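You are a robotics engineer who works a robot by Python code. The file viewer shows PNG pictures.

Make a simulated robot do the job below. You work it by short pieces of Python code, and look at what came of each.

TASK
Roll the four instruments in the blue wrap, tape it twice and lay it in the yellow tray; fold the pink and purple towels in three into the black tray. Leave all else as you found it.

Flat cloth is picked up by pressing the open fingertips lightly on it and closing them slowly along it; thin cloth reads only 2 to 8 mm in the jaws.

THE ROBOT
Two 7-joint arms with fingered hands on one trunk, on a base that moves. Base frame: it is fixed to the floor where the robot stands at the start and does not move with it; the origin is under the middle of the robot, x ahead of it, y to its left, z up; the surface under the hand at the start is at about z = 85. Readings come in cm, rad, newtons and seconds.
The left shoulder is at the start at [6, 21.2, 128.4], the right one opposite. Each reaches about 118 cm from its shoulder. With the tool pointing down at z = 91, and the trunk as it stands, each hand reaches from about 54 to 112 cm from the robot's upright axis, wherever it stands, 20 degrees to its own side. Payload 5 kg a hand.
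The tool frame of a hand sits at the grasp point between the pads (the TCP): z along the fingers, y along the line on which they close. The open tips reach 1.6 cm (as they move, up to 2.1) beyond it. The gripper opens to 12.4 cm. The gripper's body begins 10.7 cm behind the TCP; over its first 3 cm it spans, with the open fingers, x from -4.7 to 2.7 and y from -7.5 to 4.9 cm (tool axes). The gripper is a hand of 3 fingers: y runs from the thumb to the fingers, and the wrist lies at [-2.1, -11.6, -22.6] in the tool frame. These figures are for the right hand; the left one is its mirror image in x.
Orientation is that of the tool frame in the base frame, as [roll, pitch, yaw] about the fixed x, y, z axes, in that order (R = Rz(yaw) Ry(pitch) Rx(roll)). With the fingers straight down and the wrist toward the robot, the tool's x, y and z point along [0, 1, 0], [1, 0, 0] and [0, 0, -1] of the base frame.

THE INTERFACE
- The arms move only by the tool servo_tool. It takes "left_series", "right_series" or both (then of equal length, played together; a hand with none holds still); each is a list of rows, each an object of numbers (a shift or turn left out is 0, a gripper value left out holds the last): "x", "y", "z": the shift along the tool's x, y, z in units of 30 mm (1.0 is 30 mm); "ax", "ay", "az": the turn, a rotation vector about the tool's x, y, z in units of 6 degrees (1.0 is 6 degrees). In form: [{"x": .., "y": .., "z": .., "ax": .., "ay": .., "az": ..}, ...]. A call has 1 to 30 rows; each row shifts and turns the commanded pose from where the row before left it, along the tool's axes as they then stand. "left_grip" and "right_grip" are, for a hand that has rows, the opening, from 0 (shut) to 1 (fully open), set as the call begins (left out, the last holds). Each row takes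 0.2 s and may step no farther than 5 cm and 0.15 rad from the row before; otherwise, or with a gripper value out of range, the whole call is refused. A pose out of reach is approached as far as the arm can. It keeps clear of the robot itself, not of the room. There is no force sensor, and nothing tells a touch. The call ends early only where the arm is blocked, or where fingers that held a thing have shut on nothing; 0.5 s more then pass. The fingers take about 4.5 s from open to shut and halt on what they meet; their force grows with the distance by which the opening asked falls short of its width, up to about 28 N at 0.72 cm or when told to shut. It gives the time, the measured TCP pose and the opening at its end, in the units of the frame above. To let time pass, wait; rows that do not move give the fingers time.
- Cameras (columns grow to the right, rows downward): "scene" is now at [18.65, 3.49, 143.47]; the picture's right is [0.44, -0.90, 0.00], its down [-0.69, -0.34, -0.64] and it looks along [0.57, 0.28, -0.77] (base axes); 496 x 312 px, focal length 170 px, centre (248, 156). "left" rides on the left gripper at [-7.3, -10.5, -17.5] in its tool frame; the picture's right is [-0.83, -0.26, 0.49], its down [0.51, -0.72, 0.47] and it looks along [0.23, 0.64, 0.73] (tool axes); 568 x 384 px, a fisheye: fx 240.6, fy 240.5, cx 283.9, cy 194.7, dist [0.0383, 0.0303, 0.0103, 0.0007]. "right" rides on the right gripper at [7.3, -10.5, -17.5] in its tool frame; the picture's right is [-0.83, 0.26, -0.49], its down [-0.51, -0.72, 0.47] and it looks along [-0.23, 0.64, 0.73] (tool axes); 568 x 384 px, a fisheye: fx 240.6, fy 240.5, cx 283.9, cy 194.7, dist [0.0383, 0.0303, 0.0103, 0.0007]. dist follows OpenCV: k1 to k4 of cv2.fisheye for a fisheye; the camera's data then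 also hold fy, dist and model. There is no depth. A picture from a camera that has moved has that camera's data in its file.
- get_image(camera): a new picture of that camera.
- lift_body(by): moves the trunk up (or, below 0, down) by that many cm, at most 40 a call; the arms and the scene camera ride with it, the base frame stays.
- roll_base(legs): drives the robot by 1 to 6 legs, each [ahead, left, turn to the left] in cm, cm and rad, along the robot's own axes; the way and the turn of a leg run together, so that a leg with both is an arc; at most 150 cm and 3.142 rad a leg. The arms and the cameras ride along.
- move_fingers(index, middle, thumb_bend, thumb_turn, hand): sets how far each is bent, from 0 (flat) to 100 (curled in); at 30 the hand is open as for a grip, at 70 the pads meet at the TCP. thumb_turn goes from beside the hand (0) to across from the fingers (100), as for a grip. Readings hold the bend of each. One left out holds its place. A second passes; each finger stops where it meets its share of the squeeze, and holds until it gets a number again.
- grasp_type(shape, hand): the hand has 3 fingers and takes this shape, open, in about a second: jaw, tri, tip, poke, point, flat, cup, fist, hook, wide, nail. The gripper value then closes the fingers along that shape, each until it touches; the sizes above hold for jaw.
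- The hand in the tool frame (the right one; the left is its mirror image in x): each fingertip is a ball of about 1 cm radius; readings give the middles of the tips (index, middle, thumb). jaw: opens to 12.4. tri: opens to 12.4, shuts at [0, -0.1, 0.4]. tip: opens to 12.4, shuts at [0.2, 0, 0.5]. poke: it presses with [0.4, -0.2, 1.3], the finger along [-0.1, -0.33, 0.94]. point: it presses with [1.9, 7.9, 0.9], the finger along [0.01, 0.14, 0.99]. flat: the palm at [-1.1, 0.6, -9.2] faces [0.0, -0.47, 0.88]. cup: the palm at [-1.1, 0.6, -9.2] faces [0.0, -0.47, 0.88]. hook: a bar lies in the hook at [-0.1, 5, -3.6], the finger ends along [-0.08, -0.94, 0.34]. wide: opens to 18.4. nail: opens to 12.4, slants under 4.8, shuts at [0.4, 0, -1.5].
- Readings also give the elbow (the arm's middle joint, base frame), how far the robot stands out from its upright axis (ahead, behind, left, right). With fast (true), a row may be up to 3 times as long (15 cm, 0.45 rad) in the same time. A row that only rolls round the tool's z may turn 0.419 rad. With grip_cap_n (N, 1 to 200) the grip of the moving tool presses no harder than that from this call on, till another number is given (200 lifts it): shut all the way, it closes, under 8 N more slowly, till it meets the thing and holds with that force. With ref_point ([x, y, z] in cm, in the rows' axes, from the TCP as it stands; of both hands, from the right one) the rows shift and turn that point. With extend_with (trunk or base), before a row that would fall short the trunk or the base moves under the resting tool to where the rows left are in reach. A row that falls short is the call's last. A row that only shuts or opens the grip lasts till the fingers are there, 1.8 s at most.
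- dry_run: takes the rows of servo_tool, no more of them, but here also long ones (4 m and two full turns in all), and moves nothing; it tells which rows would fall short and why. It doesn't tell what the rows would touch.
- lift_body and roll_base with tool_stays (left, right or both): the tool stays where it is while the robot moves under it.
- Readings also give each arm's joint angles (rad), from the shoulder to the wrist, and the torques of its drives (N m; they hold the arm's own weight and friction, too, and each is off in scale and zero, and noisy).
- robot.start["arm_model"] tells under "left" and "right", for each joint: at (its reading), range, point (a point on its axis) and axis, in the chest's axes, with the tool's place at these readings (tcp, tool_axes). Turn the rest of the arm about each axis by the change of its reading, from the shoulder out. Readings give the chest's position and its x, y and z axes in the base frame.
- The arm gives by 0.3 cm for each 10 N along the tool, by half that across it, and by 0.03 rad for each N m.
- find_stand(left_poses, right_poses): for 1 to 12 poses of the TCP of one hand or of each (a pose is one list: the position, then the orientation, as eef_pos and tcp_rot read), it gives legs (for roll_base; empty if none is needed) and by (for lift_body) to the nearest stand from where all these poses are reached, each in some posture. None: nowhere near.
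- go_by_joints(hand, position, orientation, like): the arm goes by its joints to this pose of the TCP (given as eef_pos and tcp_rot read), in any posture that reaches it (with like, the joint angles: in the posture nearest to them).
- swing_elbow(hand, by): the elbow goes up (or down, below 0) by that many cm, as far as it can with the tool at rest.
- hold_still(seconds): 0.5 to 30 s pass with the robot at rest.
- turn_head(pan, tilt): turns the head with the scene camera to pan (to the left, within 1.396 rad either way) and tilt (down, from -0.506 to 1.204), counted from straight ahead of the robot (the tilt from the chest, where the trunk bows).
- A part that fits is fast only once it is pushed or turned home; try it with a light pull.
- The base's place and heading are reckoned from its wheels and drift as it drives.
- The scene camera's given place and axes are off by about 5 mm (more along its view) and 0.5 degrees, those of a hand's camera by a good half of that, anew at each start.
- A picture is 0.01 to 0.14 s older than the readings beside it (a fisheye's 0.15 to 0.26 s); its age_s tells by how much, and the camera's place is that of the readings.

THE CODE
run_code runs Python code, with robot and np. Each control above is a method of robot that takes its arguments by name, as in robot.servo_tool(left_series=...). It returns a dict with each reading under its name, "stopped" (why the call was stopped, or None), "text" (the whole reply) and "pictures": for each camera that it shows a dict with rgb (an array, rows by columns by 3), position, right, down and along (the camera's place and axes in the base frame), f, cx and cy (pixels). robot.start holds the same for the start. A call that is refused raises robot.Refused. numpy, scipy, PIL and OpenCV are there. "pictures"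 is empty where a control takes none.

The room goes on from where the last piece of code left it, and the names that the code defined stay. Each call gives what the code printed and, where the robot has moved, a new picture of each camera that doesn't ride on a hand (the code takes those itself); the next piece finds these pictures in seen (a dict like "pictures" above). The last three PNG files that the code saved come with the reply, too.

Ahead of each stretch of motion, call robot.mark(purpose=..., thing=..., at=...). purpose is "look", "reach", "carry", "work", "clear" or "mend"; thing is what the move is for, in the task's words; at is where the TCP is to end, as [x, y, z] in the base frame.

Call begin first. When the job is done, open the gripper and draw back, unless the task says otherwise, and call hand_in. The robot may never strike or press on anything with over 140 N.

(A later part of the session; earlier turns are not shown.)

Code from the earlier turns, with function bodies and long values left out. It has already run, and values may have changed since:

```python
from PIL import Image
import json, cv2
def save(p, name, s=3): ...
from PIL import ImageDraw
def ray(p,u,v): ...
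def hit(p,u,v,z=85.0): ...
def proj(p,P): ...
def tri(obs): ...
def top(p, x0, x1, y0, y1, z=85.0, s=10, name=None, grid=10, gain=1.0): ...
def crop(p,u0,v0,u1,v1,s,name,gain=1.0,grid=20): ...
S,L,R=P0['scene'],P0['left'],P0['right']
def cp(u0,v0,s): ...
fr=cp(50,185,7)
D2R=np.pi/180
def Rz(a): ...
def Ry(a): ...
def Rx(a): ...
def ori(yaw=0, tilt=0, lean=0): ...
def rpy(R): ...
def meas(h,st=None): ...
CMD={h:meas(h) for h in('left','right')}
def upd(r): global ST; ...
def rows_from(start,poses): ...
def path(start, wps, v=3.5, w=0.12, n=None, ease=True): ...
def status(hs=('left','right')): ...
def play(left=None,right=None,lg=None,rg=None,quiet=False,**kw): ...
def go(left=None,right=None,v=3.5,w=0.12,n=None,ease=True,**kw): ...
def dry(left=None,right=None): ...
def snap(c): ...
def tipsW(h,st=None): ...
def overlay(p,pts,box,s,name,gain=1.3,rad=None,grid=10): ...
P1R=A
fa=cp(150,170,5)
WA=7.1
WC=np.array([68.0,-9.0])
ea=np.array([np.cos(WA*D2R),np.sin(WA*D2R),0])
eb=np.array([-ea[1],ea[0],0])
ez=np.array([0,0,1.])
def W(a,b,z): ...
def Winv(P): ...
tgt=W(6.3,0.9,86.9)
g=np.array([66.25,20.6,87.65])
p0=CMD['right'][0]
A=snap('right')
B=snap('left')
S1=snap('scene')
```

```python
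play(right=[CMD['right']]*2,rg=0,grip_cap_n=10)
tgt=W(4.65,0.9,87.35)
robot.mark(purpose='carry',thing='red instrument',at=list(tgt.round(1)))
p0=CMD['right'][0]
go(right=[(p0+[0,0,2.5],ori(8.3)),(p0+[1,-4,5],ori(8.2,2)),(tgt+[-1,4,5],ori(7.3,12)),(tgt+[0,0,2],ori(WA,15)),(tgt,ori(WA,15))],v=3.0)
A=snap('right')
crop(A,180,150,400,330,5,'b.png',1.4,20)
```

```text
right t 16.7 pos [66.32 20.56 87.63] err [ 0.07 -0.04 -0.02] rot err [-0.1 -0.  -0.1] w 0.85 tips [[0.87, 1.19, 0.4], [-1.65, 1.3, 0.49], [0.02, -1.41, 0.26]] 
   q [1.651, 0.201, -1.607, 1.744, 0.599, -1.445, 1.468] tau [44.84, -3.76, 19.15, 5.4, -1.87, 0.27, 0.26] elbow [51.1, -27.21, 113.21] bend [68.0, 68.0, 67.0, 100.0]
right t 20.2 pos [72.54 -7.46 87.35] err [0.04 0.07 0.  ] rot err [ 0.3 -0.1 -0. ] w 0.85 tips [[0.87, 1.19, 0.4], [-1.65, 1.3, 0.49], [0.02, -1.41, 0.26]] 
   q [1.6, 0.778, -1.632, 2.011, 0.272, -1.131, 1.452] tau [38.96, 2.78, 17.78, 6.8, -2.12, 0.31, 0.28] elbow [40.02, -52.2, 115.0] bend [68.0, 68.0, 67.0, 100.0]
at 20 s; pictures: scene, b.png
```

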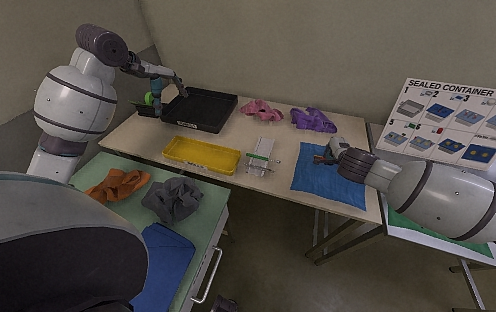

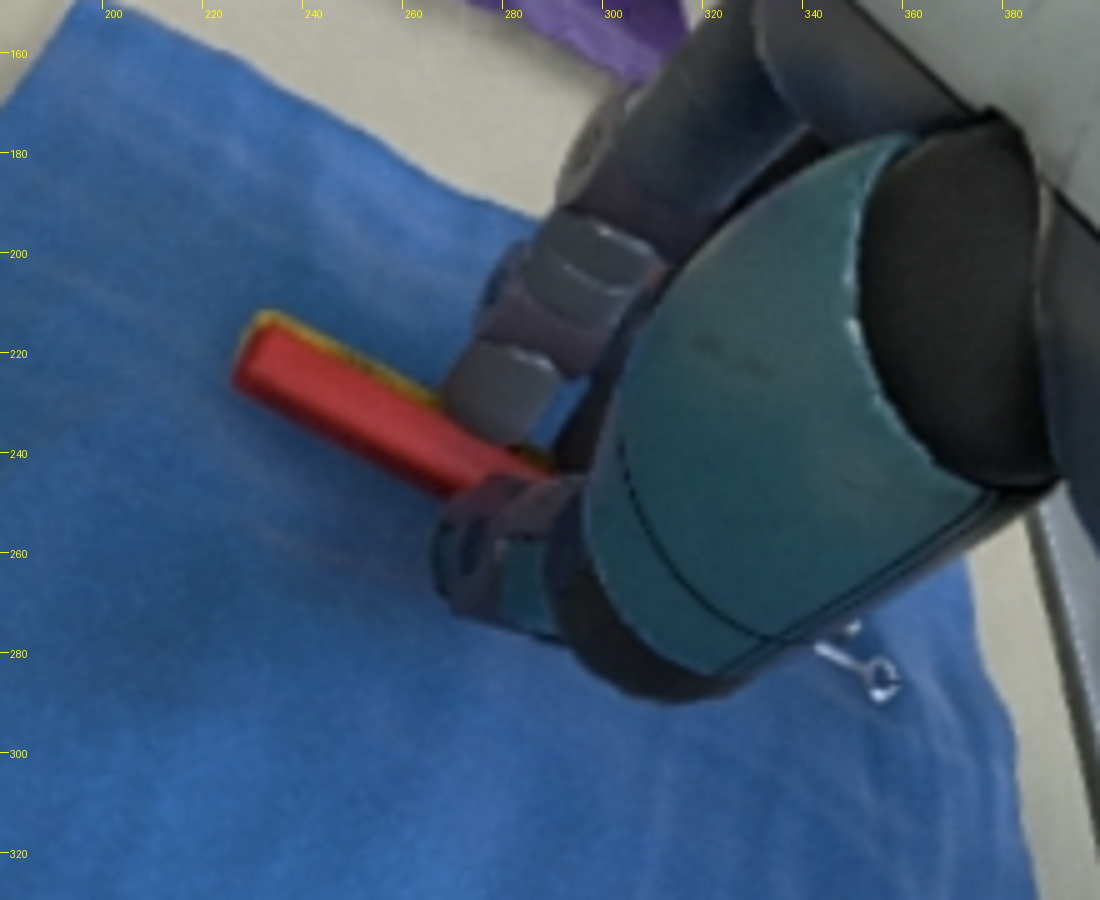

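```python
robot.mark(purpose='clear',thing='red instrument',at=list((CMD['right'][0]+[0,0,3]).round(1)))
play(right=[CMD['right']]*3,rg=0.16,quiet=True)
A1=snap('right');crop(A1,180,150,400,330,4,'a.png',1.4,20)
g=np.array([60.9,19.8,87.65])
robot.mark(purpose='reach',thing='green instrument',at=list(g))
p0=CMD['right'][0]
go(right=[(p0+[0,0,2.5],ori(WA,14)),(p0+[-1.5,4,5.5],ori(7.3,11)),(g+[1.5,-4,5.5],ori(8.2,2)),(g+[0,0,2.8],ori(8.3)),(g,ori(8.3))],v=3.2,rg=0.25)
A=snap('right');B=snap('left')
save(A,'b.png',2);crop(B,420,60,568,220,6,'c.png',1.7,20)
```

```text
right t 25.4 pos [60.92 19.82 87.67] err [0.02 0.02 0.02] rot err [ 0.1  0.  -0.1] w 3.04 tips [[0.86, 2.46, 0.46], [-1.57, 2.56, 0.59], [0.0, -2.58, 0.24]] 
   q [1.632, 0.223, -1.625, 1.876, 0.569, -1.525, 1.546] tau [42.22, -1.69, 17.51, 6.33, -2.02, 0.26, 0.11] elbow [50.7, -28.19, 112.29] bend [60.0, 60.0, 60.0, 100.0]
at 25 s; pictures: scene, a.png, b.png, c.png
```

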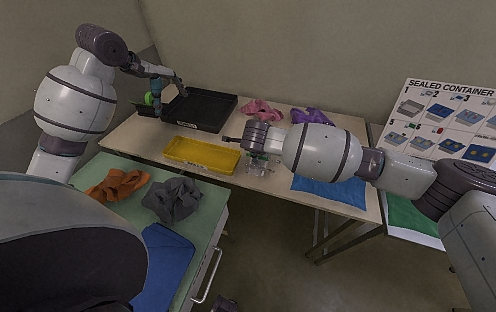

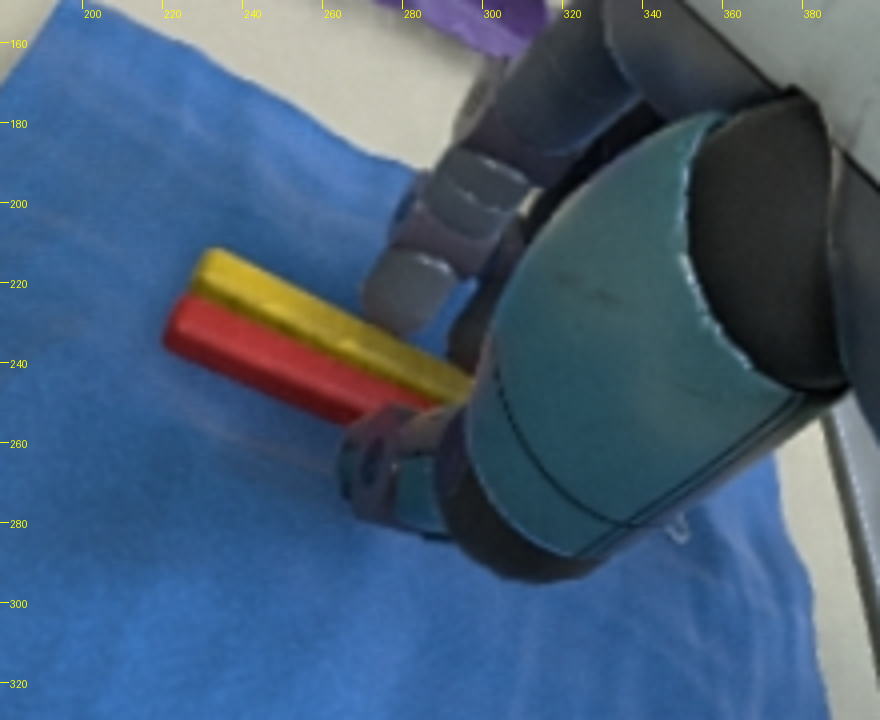

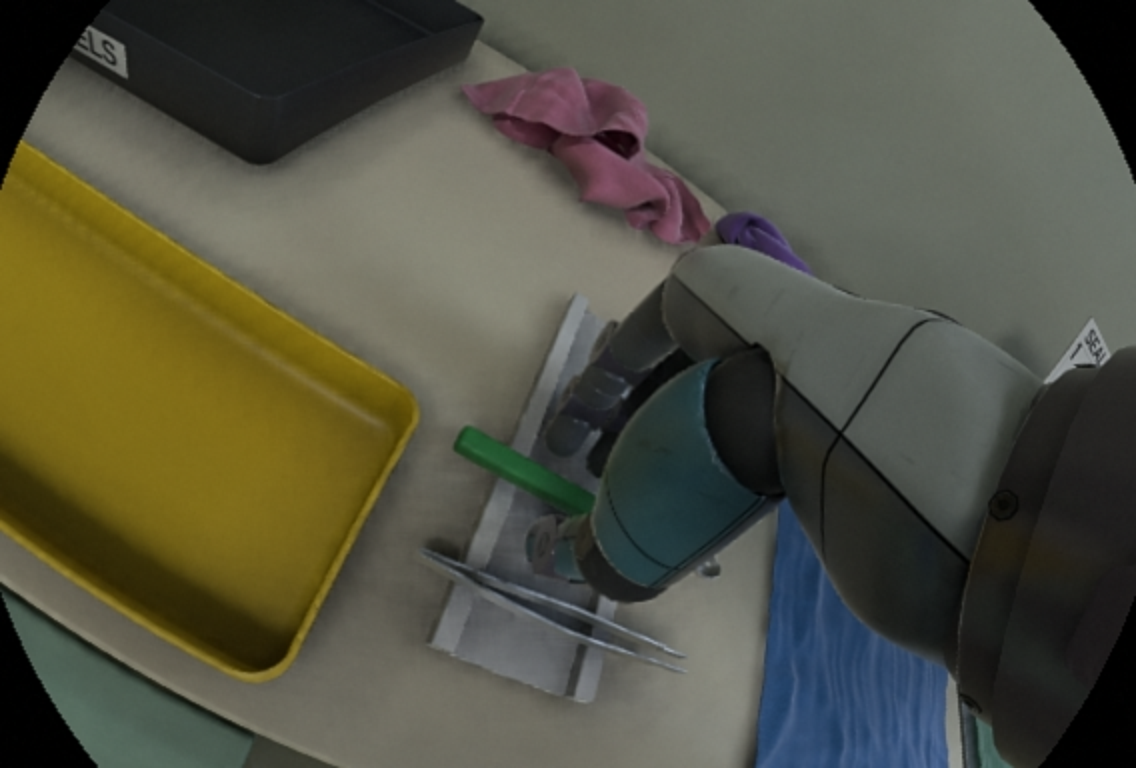

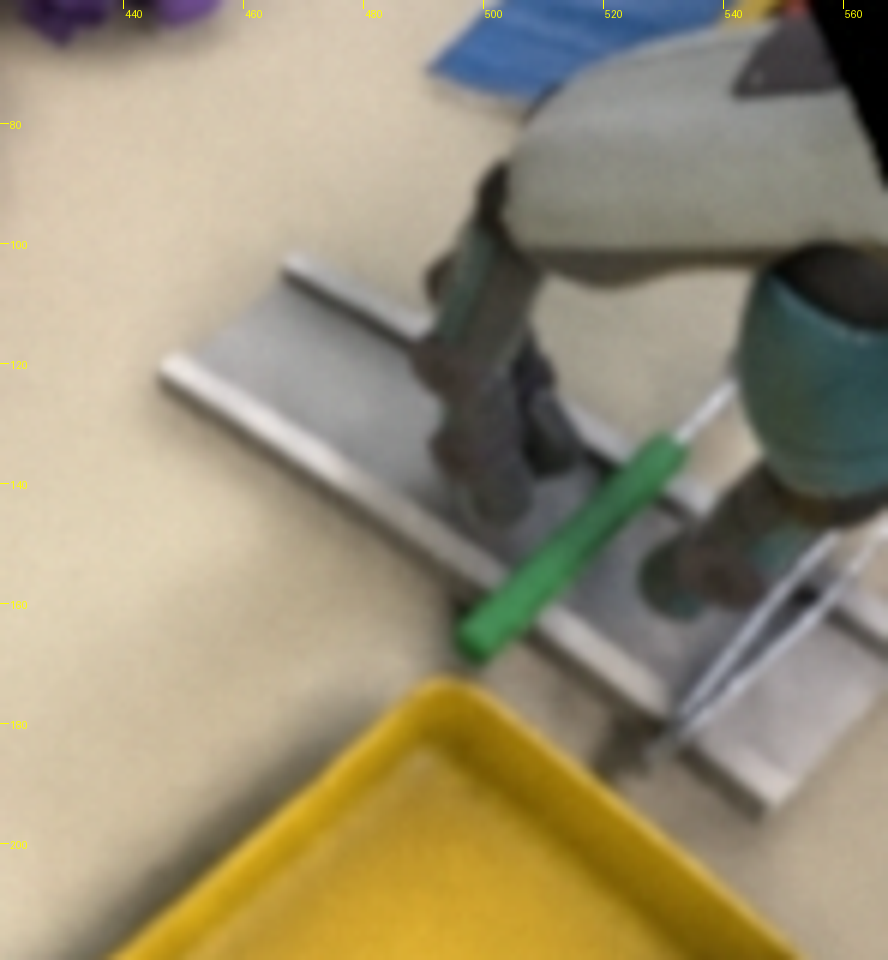

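```python
f4=cp(180,150,4)
print('yellow butt top',Winv(hit(A1,*f4(212,262),86.1)),'red',Winv(hit(A1,*f4(183,310),86.1)))
play(right=[CMD['right']]*2,rg=0,grip_cap_n=10)
tgt=W(6.2,0.9,87.6)
robot.mark(purpose='carry',thing='green instrument',at=list(tgt.round(1)))
p0=CMD['right'][0]
go(right=[(p0+[0,0,2.5],ori(8.3)),(p0+[2,-4,5],ori(8.2,0)),(tgt+[-2,4,5],ori(7.3,-3)),(tgt+[0,0,2],ori(WA,-4)),(tgt,ori(WA,-4))],v=3.0)
A=snap('right')
crop(A,180,150,400,330,5,'b.png',1.4,20)
```

```text
yellow butt top [ 5.78702351  6.25310853 86.1       ] red [ 4.04652657  6.40558324 86.1       ]
right t 27.3 pos [60.92 19.83 87.67] err [0.02 0.03 0.02] rot err [ 0.2  0.1 -0.1] w 0.7 tips [[0.81, 1.11, 0.52], [-1.49, 1.37, 0.51], [0.03, -1.49, 0.26]] 
   q [1.63, 0.222, -1.623, 1.876, 0.569, -1.524, 1.546] tau [41.85, -2.85, 18.37, 5.57, -1.86, 0.15, 0.32] elbow [50.7, -28.19, 112.29] bend [68.0, 68.0, 67.0, 100.0]
right t 30.9 pos [74.06 -7.36 87.59] err [ 0.02 -0.02 -0.01] rot err [ 0.  -0.2 -0.3] w 0.79 tips [[0.92, 1.23, 0.5], [-1.49, 1.37, 0.51], [0.03, -1.49, 0.26]] 
   q [1.656, 0.696, -1.541, 1.831, 0.764, -1.192, 1.155] tau [42.63, 1.87, 19.68, 4.81, -1.31, 0.49, 0.17] elbow [43.11, -49.11, 116.4] bend [69.0, 68.0, 67.0, 100.0]
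at 31 s; pictures: scene, b.png
```

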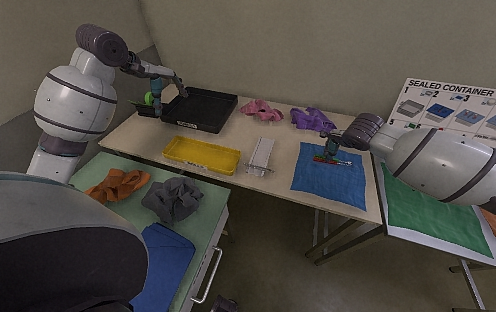

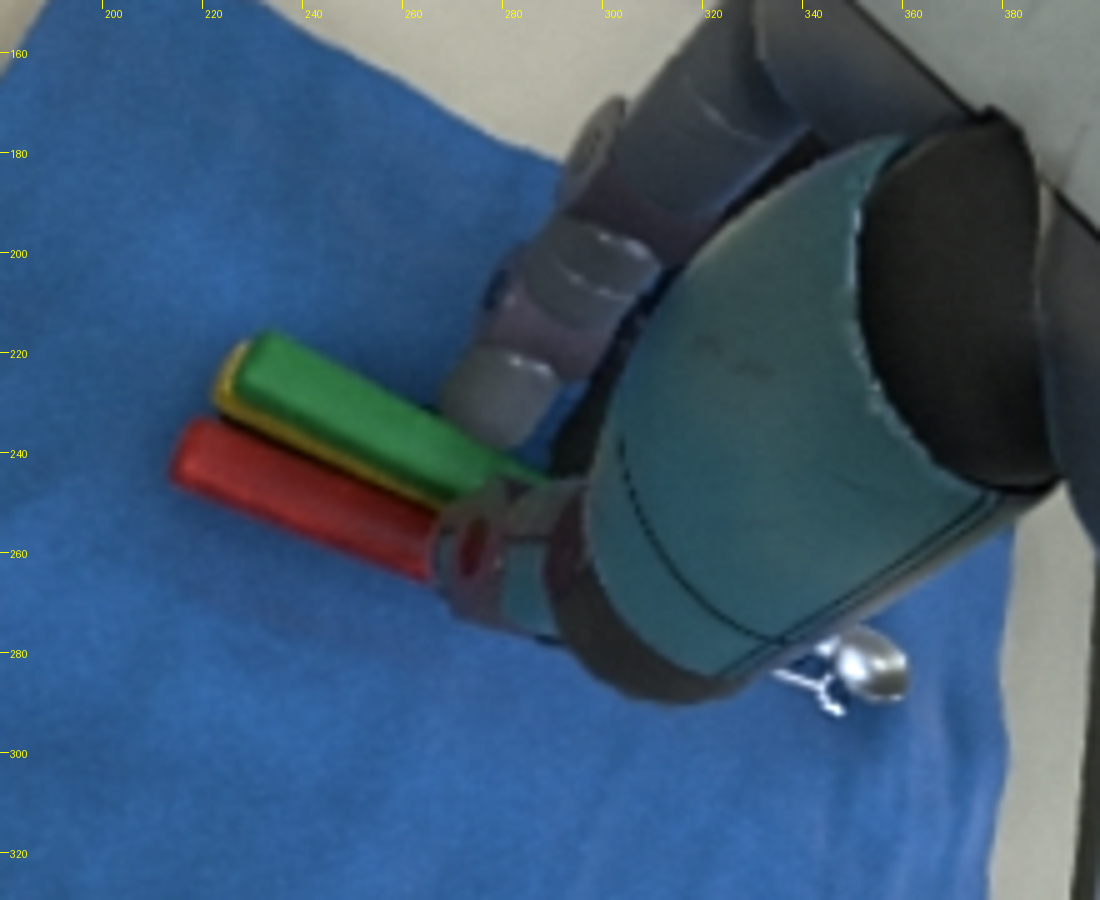

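```python
f5=cp(180,150,5)
X,res=tri([(A1,*f4(182,318)),(A,*f5(192,448))]);print('red butt',Winv(X),res)
for z in(85.4,85.65,85.9):
    print(z,'yellow',Winv(hit(A,*f5(234,372),z)).round(2),Winv(hit(A1,*f4(207,270),z)).round(2),'red',Winv(hit(A,*f5(192,450),z)).round(2),Winv(hit(A1,*f4(180,318),z)).round(2))
for z in(86.7,86.9,87.1): print(z,'green',Winv(hit(A,*f5(255,364),z)).round(2))
```

```text
red butt [ 4.29627722  6.33757068 85.58      ] [0.05 0.05]
85.4 yellow [ 6.06  6.31 85.4 ] [ 6.19  6.19 85.4 ] red [ 4.32  6.36 85.4 ] [ 4.43  6.31 85.4 ]
85.65 yellow [ 5.95  6.33 85.65] [ 5.93  6.23 85.65] red [ 4.23  6.38 85.65] [ 4.21  6.34 85.65]
85.9 yellow [ 5.83  6.36 85.9 ] [ 5.68  6.26 85.9 ] red [ 4.14  6.41 85.9 ] [ 3.98  6.37 85.9 ]
86.7 green [ 5.8   6.17 86.7 ]
86.9 green [ 5.71  6.19 86.9 ]
87.1 green [ 5.61  6.21 87.1 ]
at 31 s; pictures: none, as the robot has not moved
```

```python
robot.mark(purpose='clear',thing='green instrument',at=list((CMD['right'][0]+[0,0,3]).round(1)))
play(right=[CMD['right']]*3,rg=0.16,quiet=True)
A1=snap('right');crop(A1,180,150,400,330,4,'a.png',1.4,20)
g=np.array([55.7,18.8,87.55])
robot.mark(purpose='reach',thing='tweezers',at=list(g))
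p0=CMD['right'][0]
go(right=[(p0+[0,0,2.5],ori(WA,-4)),(p0+[-2.5,4,5.5],ori(7.3,-3)),(g+[2.5,-4,5.5],ori(8.0,0)),(g+[0,0,2.8],ori(8.1)),(g,ori(8.1))],v=3.2,rg=0.25)
A=snap('right');B=snap('left')
crop(A,180,150,400,330,5,'b.png',1.4,20);crop(B,420,20,568,220,5,'c.png',1.7,20)
```

```text
right t 36.1 pos [55.76 18.85 87.46] err [ 0.06  0.05 -0.09] rot err [0.2 0.2 0. ] w 3.04 tips [[0.93, 2.46, 0.51], [-1.65, 2.51, 0.46], [-0.01, -2.58, 0.31]] 
   q [1.609, 0.236, -1.651, 1.993, 0.541, -1.602, 1.621] tau [40.7, -2.82, 18.76, 7.5, -1.82, 0.15, 0.29] elbow [50.19, -28.89, 111.51] bend [60.0, 60.0, 60.0, 100.0]
at 36 s; pictures: scene, a.png, b.png, c.png
```

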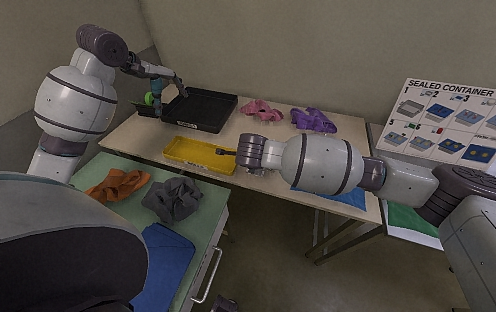

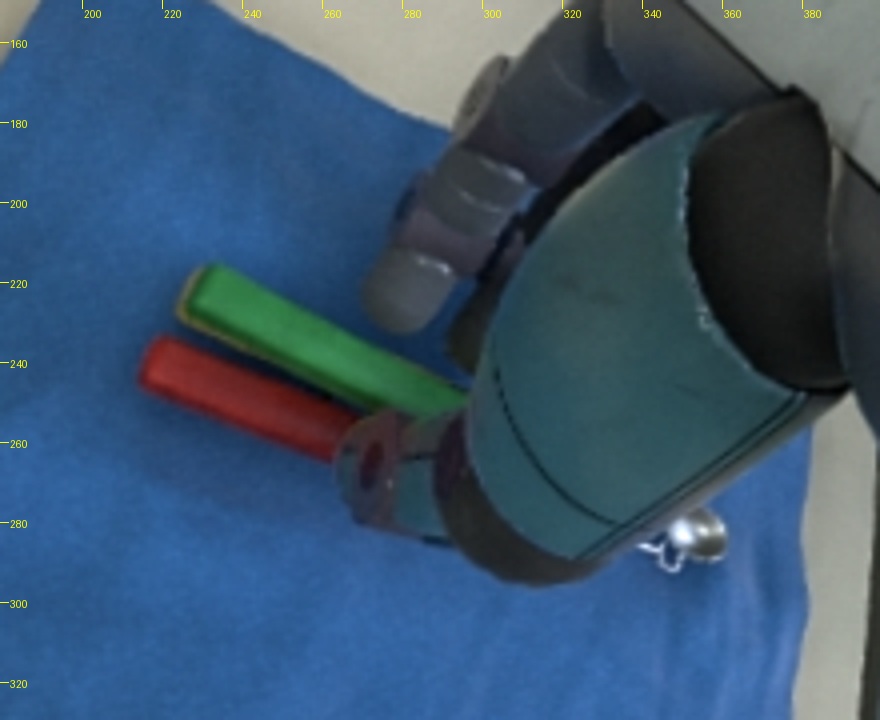

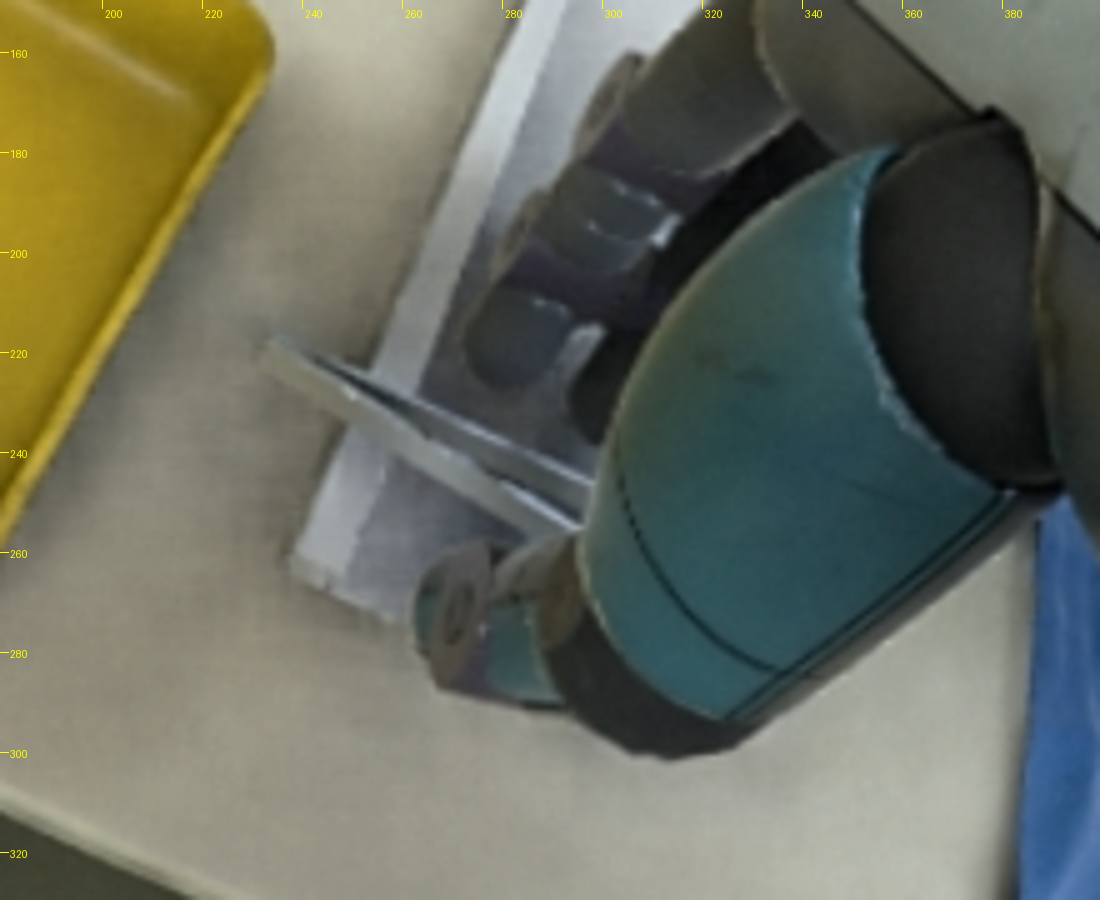

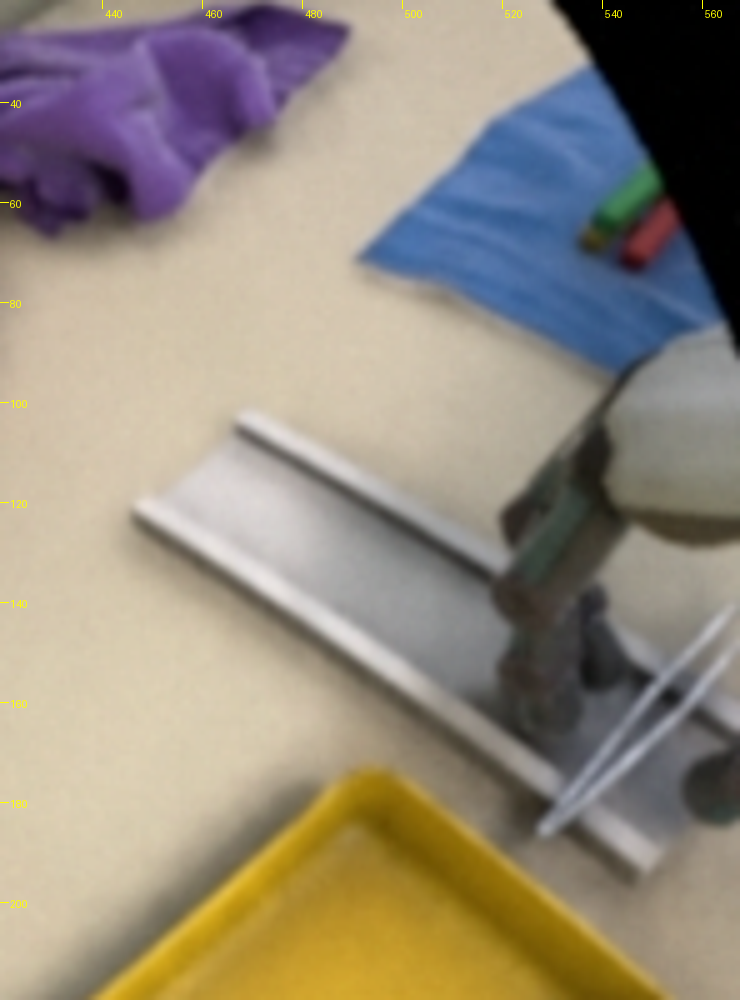

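```python
play(right=[CMD['right']]*2,rg=0,grip_cap_n=9)
tgt=W(4.2,0.7,88.05)
robot.mark(purpose='carry',thing='tweezers',at=list(tgt.round(1)))
p0=CMD['right'][0]
go(right=[(p0+[0,0,2.5],ori(8.1)),(p0+[2,-3.5,5],ori(8.0,3)),(tgt+[-2.5,4,4.5],ori(7.3,17)),(tgt+[0,0,2],ori(WA,21)),(tgt,ori(WA,21))],v=3.0)
A=snap('right');B=snap('left')
crop(A,180,150,400,330,5,'b.png',1.4,20);crop(B,468,10,568,130,8,'c.png',1.7,20)
```

```text
right t 37.8 pos [55.75 18.84 87.49] err [ 0.05  0.04 -0.06] rot err [0.2 0.2 0. ] w 0.68 tips [[0.78, 0.92, 0.52], [-1.59, 1.2, 0.55], [-0.03, -1.4, 0.32]] 
   q [1.609, 0.237, -1.649, 1.993, 0.541, -1.602, 1.621] tau [40.13, -2.28, 18.38, 7.21, -2.02, 0.16, 0.31] elbow [50.19, -28.89, 111.51] bend [70.0, 69.0, 67.0, 100.0]
right t 41.4 pos [72.11 -7.72 88.16] err [0.03 0.07 0.11] rot err [ 0.2 -0.3 -0.2] w 0.64 tips [[0.92, 0.89, 0.52], [-1.61, 1.23, 0.46], [-0.03, -1.4, 0.32]] 
   q [1.6, 0.798, -1.677, 2.054, 0.112, -1.141, 1.548] tau [35.38, 3.9, 17.4, 6.57, -1.67, 0.23, 0.37] elbow [39.29, -52.9, 115.11] bend [70.0, 69.0, 67.0, 100.0]
at 42 s; pictures: scene, b.png, c.png
```

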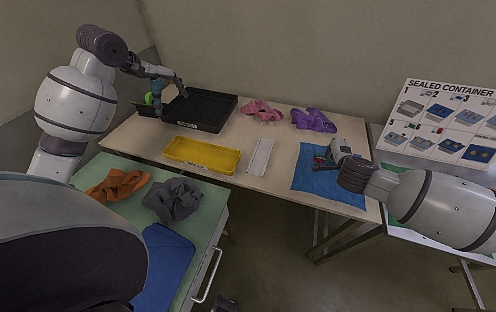

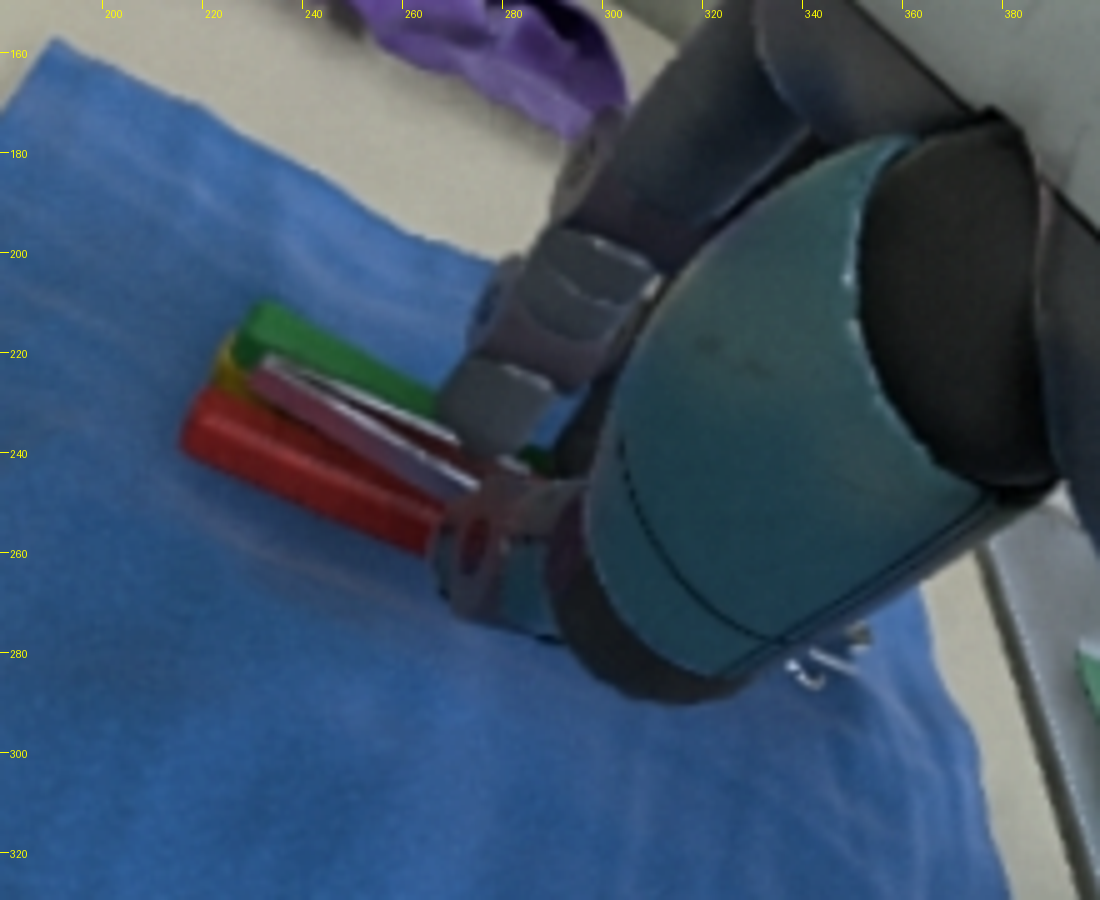

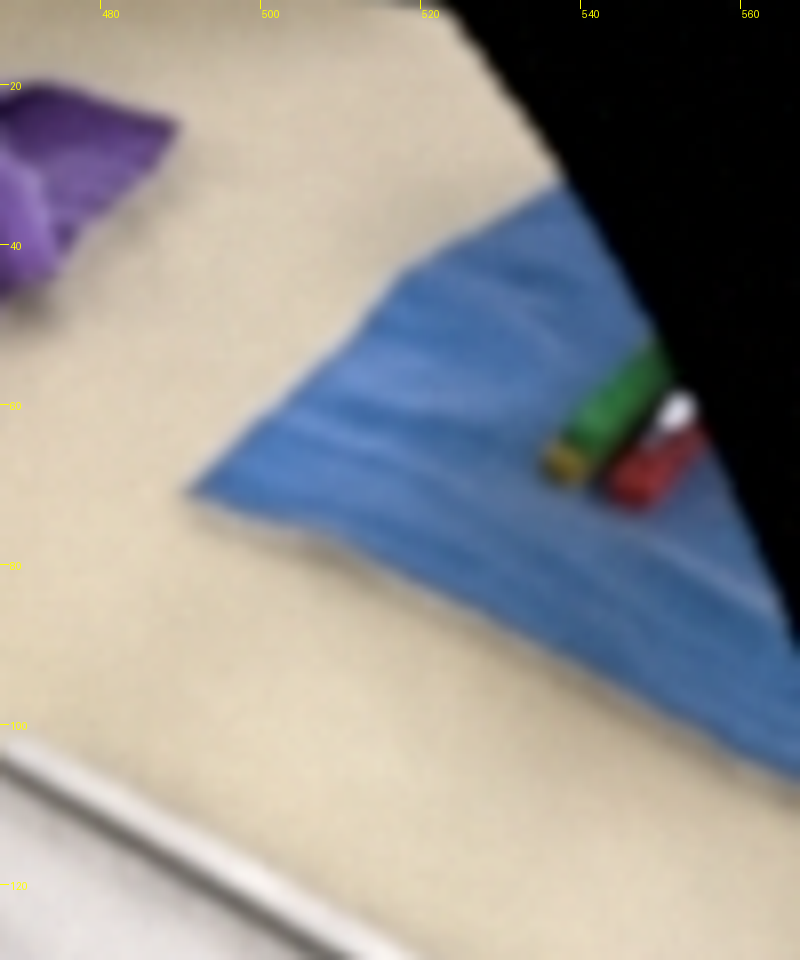

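```python
robot.mark(purpose='clear',thing='tweezers',at=list((CMD['right'][0]+[0,0,3]).round(1)))
play(right=[CMD['right']]*3,rg=0.16,quiet=True)
A1=snap('right');crop(A1,180,150,400,330,4,'a.png',1.4,20)
def topW(p,a0,a1,b0,b1,z=85.2,s=20,name=None,grid=5,gain=1.3):
    As=a1-(np.arange(int((a1-a0)*s))+.5)/s; Bs=b1-(np.arange(int((b1-b0)*s))+.5)/s
    Aa,Bb=np.meshgrid(As,Bs,indexing='ij')
    P=np.r_[WC,0]+Aa[...,None]*ea+Bb[...,None]*eb+z*ez
    uv=proj(p,P).astype(np.float32)
    im=np.clip(cv2.remap(p['rgb'],uv[...,0],uv[...,1],cv2.INTER_CUBIC)*float(gain),0,255).astype(np.uint8)
    I=Image.fromarray(im);D=ImageDraw.Draw(I,'RGBA')
    if grid:
        for x in range(int(np.ceil(a0/grid))*grid,int(a1)+1,grid):
            D.line([(0,(a1-x)*s),(I.width,(a1-x)*s)],fill=(255,255,255,70));D.text((2,(a1-x)*s+1),str(x),fill=(255,255,0,255))
        for y in range(int(np.ceil(b0/grid))*grid,int(b1)+1,grid):
            D.line([((b1-y)*s,0),((b1-y)*s,I.height)],fill=(255,255,255,70));D.text(((b1-y)*s+2,2),str(y),fill=(255,255,0,255))
    if name:I.save(name)
    return I
def hcat(ims,name):
    I=Image.new('RGB',(sum(i.width for i in ims),max(i.height for i in ims)));x=0
    for i in ims:I.paste(i,(x,0));x+=i.width
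    I.save(name)
S1=snap('scene')
hcat([topW(A1,-18,18,-18,18),topW(S1,-18,18,-18,18)],'b.png')
hcat([topW(R,-18,18,-18,18),topW(S,-18,18,-18,18)],'c.png')
dry(left=[(W(10.5,11,92),ori(WA,2)),(W(10.5,11,86.5),ori(WA,2)),(W(3,11,89),ori(WA,25))],right=[(W(10.5,-11,92),ori(WA,2)),(W(10.5,-11,86.5),ori(WA,2)),(W(3,-11,89),ori(WA,25))])
```

```text
every row is in reach
left fingertips at the last pose, as now bent (base frame): [[76.3, 2.2, 91.6], [76.0, 4.7, 91.5], [63.3, 1.5, 85.8]]
right fingertips at the last pose, as now bent (base frame): [[74.3, -18.5, 89.3], [74.5, -20.9, 89.3], [70.6, -19.7, 87.7]]
at 43 s; pictures: scene, a.png, b.png, c.png
```

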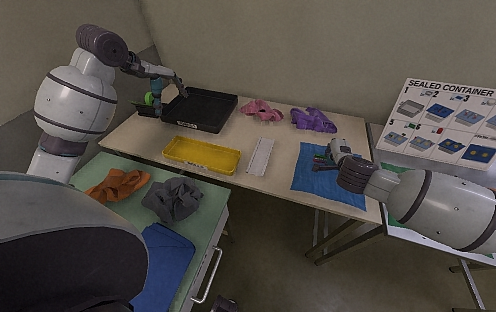

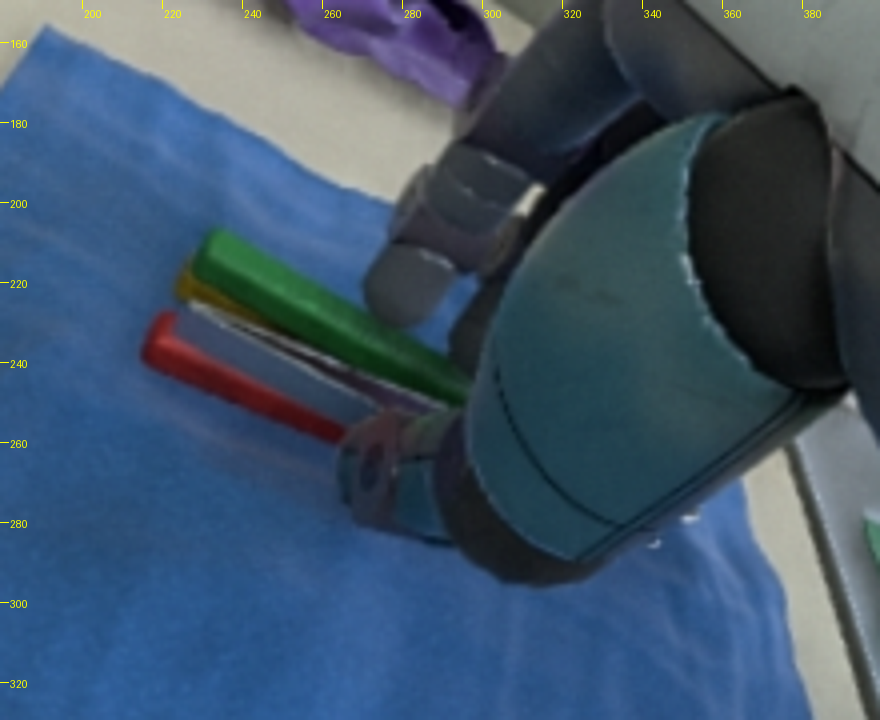

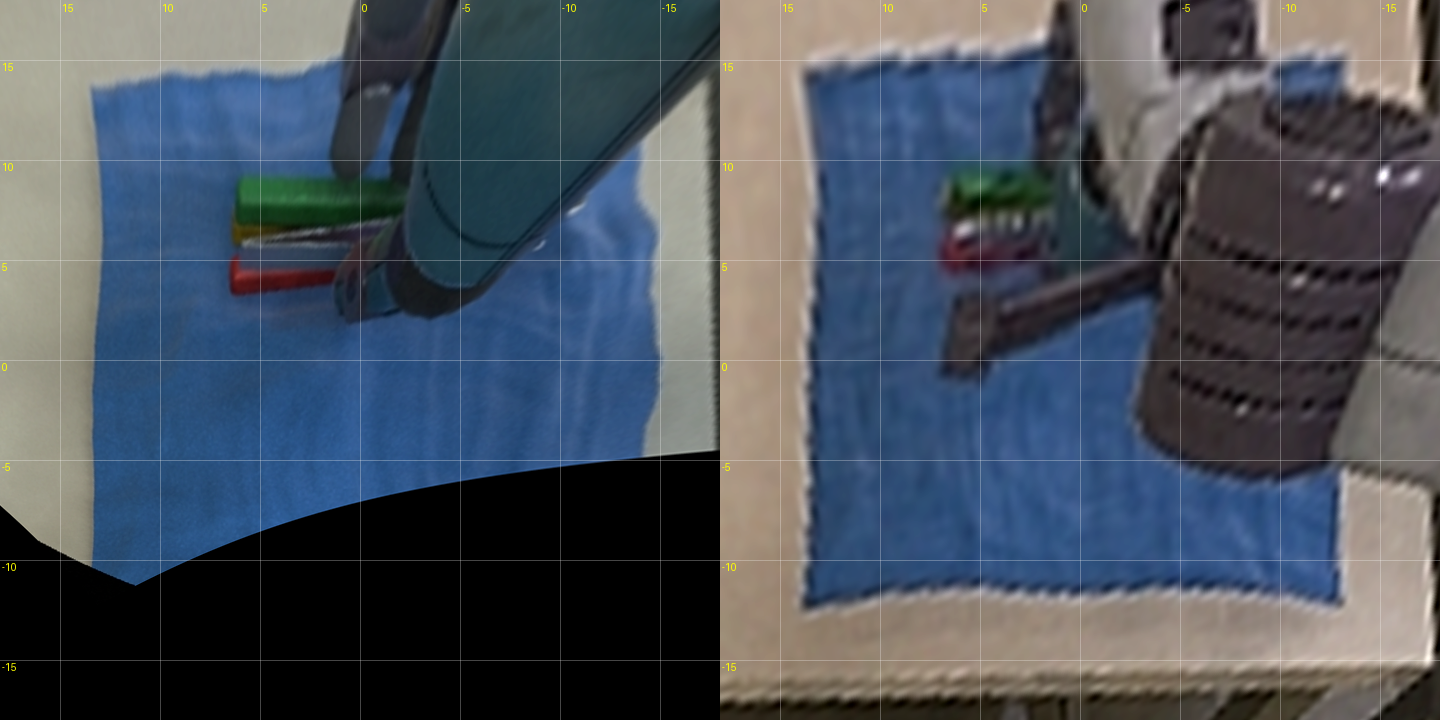

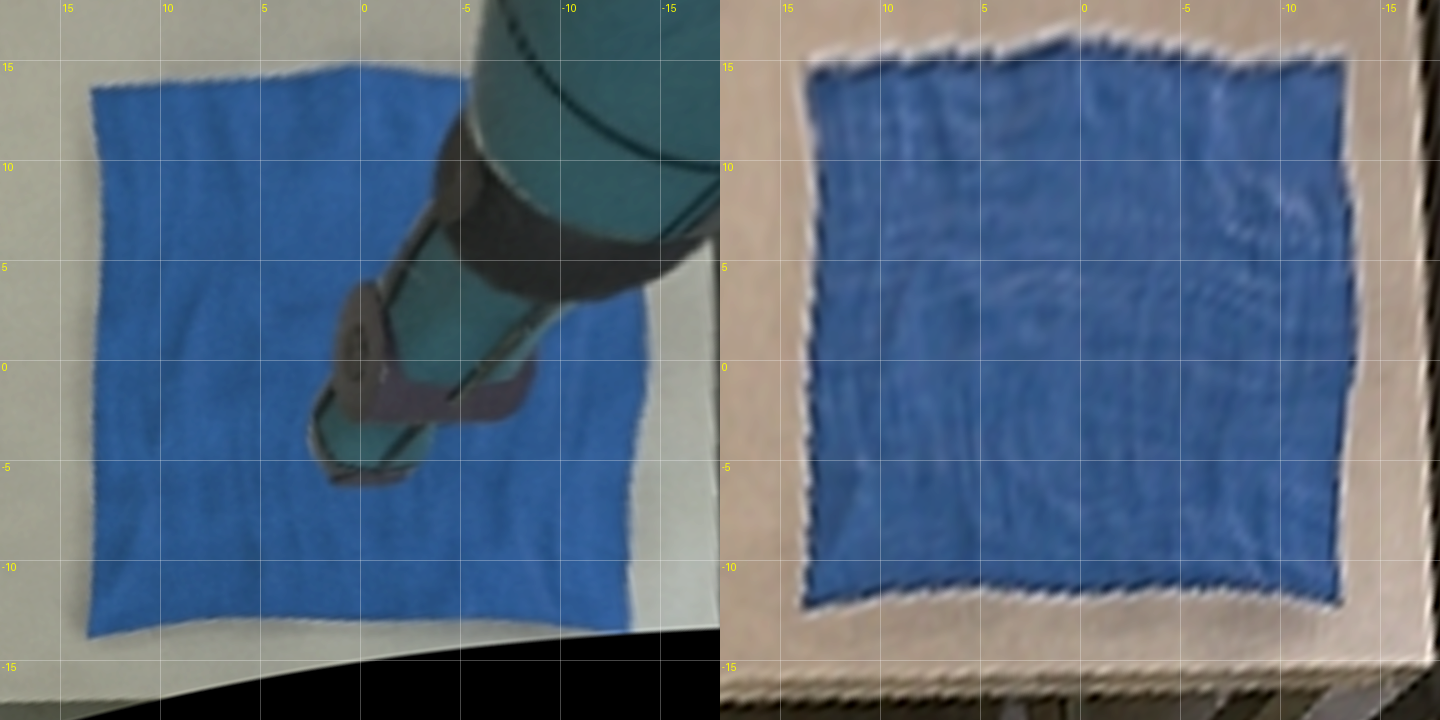

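```python
tl=W(10.4,11,88.2);tr=W(10.4,-11,88.2)
robot.mark(purpose='reach',thing='blue wrap',at=list(W(10.4,-11,86.5).round(1)))
p0=CMD['right'][0];l0=CMD['left'][0]
go(left=[((l0+tl)/2+[0,0,4],ori(4,1)),(tl+[0,2,5],ori(WA,2)),(tl,ori(WA,2))],
   right=[(p0+[0,0,3],ori(WA,19)),(tr+[-1,2,4.5],ori(WA,5)),(tr,ori(WA,2))],v=3.8,lg=0.30,rg=0.30)
A=snap('right');B=snap('left')
save(A,'a.png',2);save(B,'b.png',2)
```

```text
left t 47.6 pos [76.98  3.19 88.25] err [ 0.02 -0.01  0.05] rot err [-0.1 -0.1 -0.1] w 3.6 tips [[-0.76, 2.81, 0.53], [1.5, 2.86, 0.56], [0.0, -2.89, 0.43]] 
   q [1.026, 0.279, -0.688, 1.778, 0.124, -1.607, 0.808] tau [34.45, -1.04, 10.79, 10.37, -0.68, 0.88, 0.21] elbow [35.51, 32.2, 92.29] bend [58.0, 58.0, 59.0, 100.0]
right t 47.6 pos [ 79.68 -18.59  88.19] err [ 0.    0.04 -0.01] rot err [ 0.  -0.1 -0. ] w 3.59 tips [[0.83, 2.82, 0.51], [-1.61, 2.8, 0.62], [-0.01, -2.92, 0.29]] 
   q [1.785, 0.846, -1.707, 1.758, 0.777, -0.918, 1.098] tau [43.45, 2.15, 19.74, 3.14, -1.33, 0.4, 0.43] elbow [39.59, -54.7, 121.69] bend [58.0, 59.0, 59.0, 100.0]
at 48 s; pictures: scene, a.png, b.png
```

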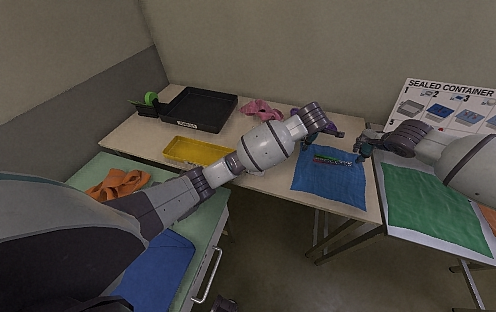

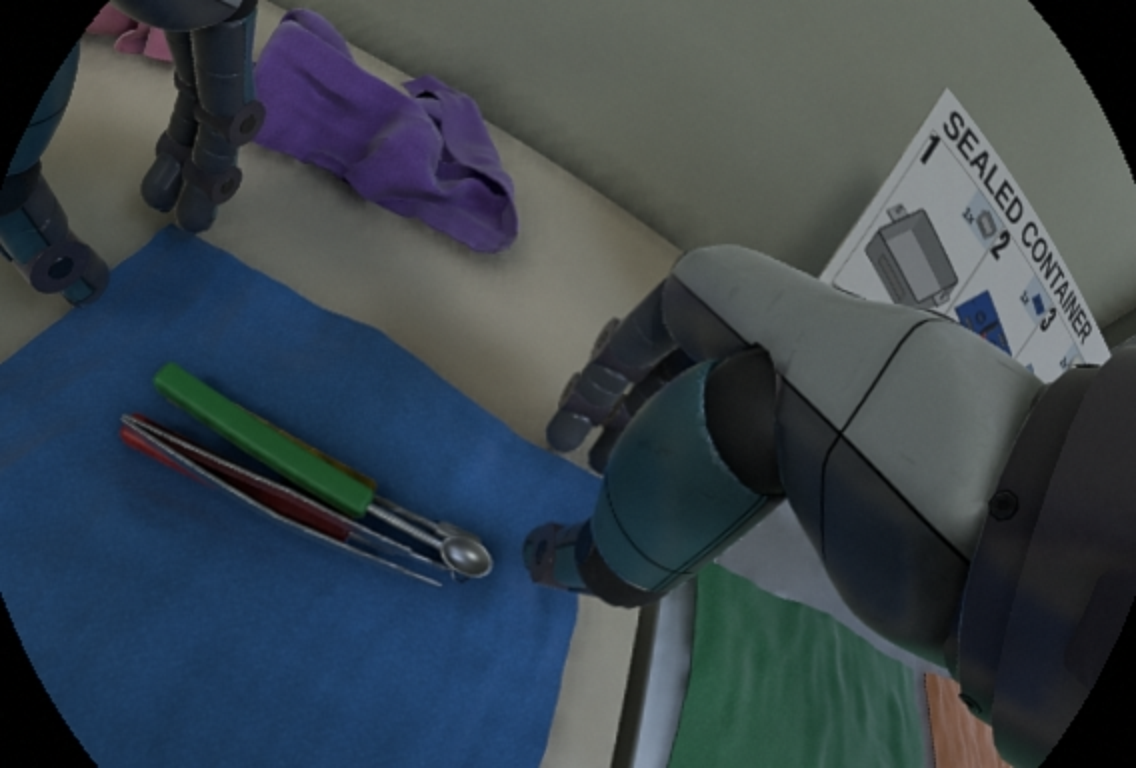

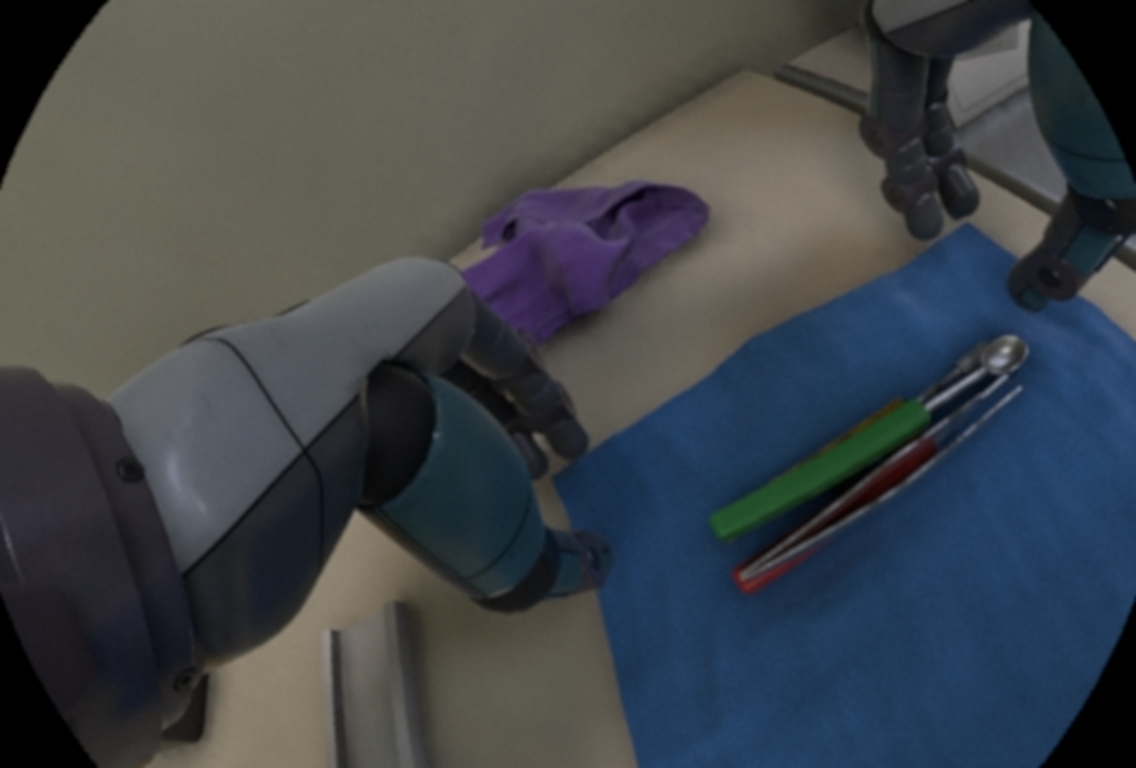

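```python
S2=snap('scene')
print('cart corner',tri([(S,231,190),(R,42,337),(L,550,258)]))
print('FL',Winv(tri([(A,86,111),(B,276,238.5)])[0]),tri([(A,86,111),(B,276,238.5)])[1])
print('mid bump',Winv(tri([(A,189,164),(B,375,169)])[0]),tri([(A,189,164),(B,375,169)])[1])
print('FR',Winv(hit(B,483.5,111,85.2)))
print('spoon',Winv(tri([(A,233,276.5),(B,502,177)])[0]),'twz butt',Winv(tri([(A,62,209),(B,371,288)])[0]))
hcat([topW(A,-5,20,-18,18),topW(B,-5,20,-18,18)],'b.png')
crop(S2,115,75,185,130,14,'a.png',1.8,10)
print(Winv(tipsW('left')).round(2),Winv(tipsW('right')).round(2))
```

```text
cart corner (array([45.49, 24.93, 79.92]), array([0.44, 0.26, 0.35]))
FL [12.10057104 11.95603114 87.07      ] [0.09 0.09]
mid bump [13.53329159  0.31971678 86.75      ] [0.08 0.08]
FR [ 13.50006318 -13.69105364  85.2       ]
spoon [ 5.79086494 -7.79553611 87.13      ] twz butt [ 3.30560371  5.50362464 88.39      ]
[[13.24 10.22 87.82]
 [13.3  12.48 87.79]
 [ 7.55 10.99 87.71]] [[ 13.24 -10.13  87.78]
 [ 13.22 -12.57  87.67]
 [  7.5  -10.97  87.79]]
at 48 s; pictures: b.png, a.png
```

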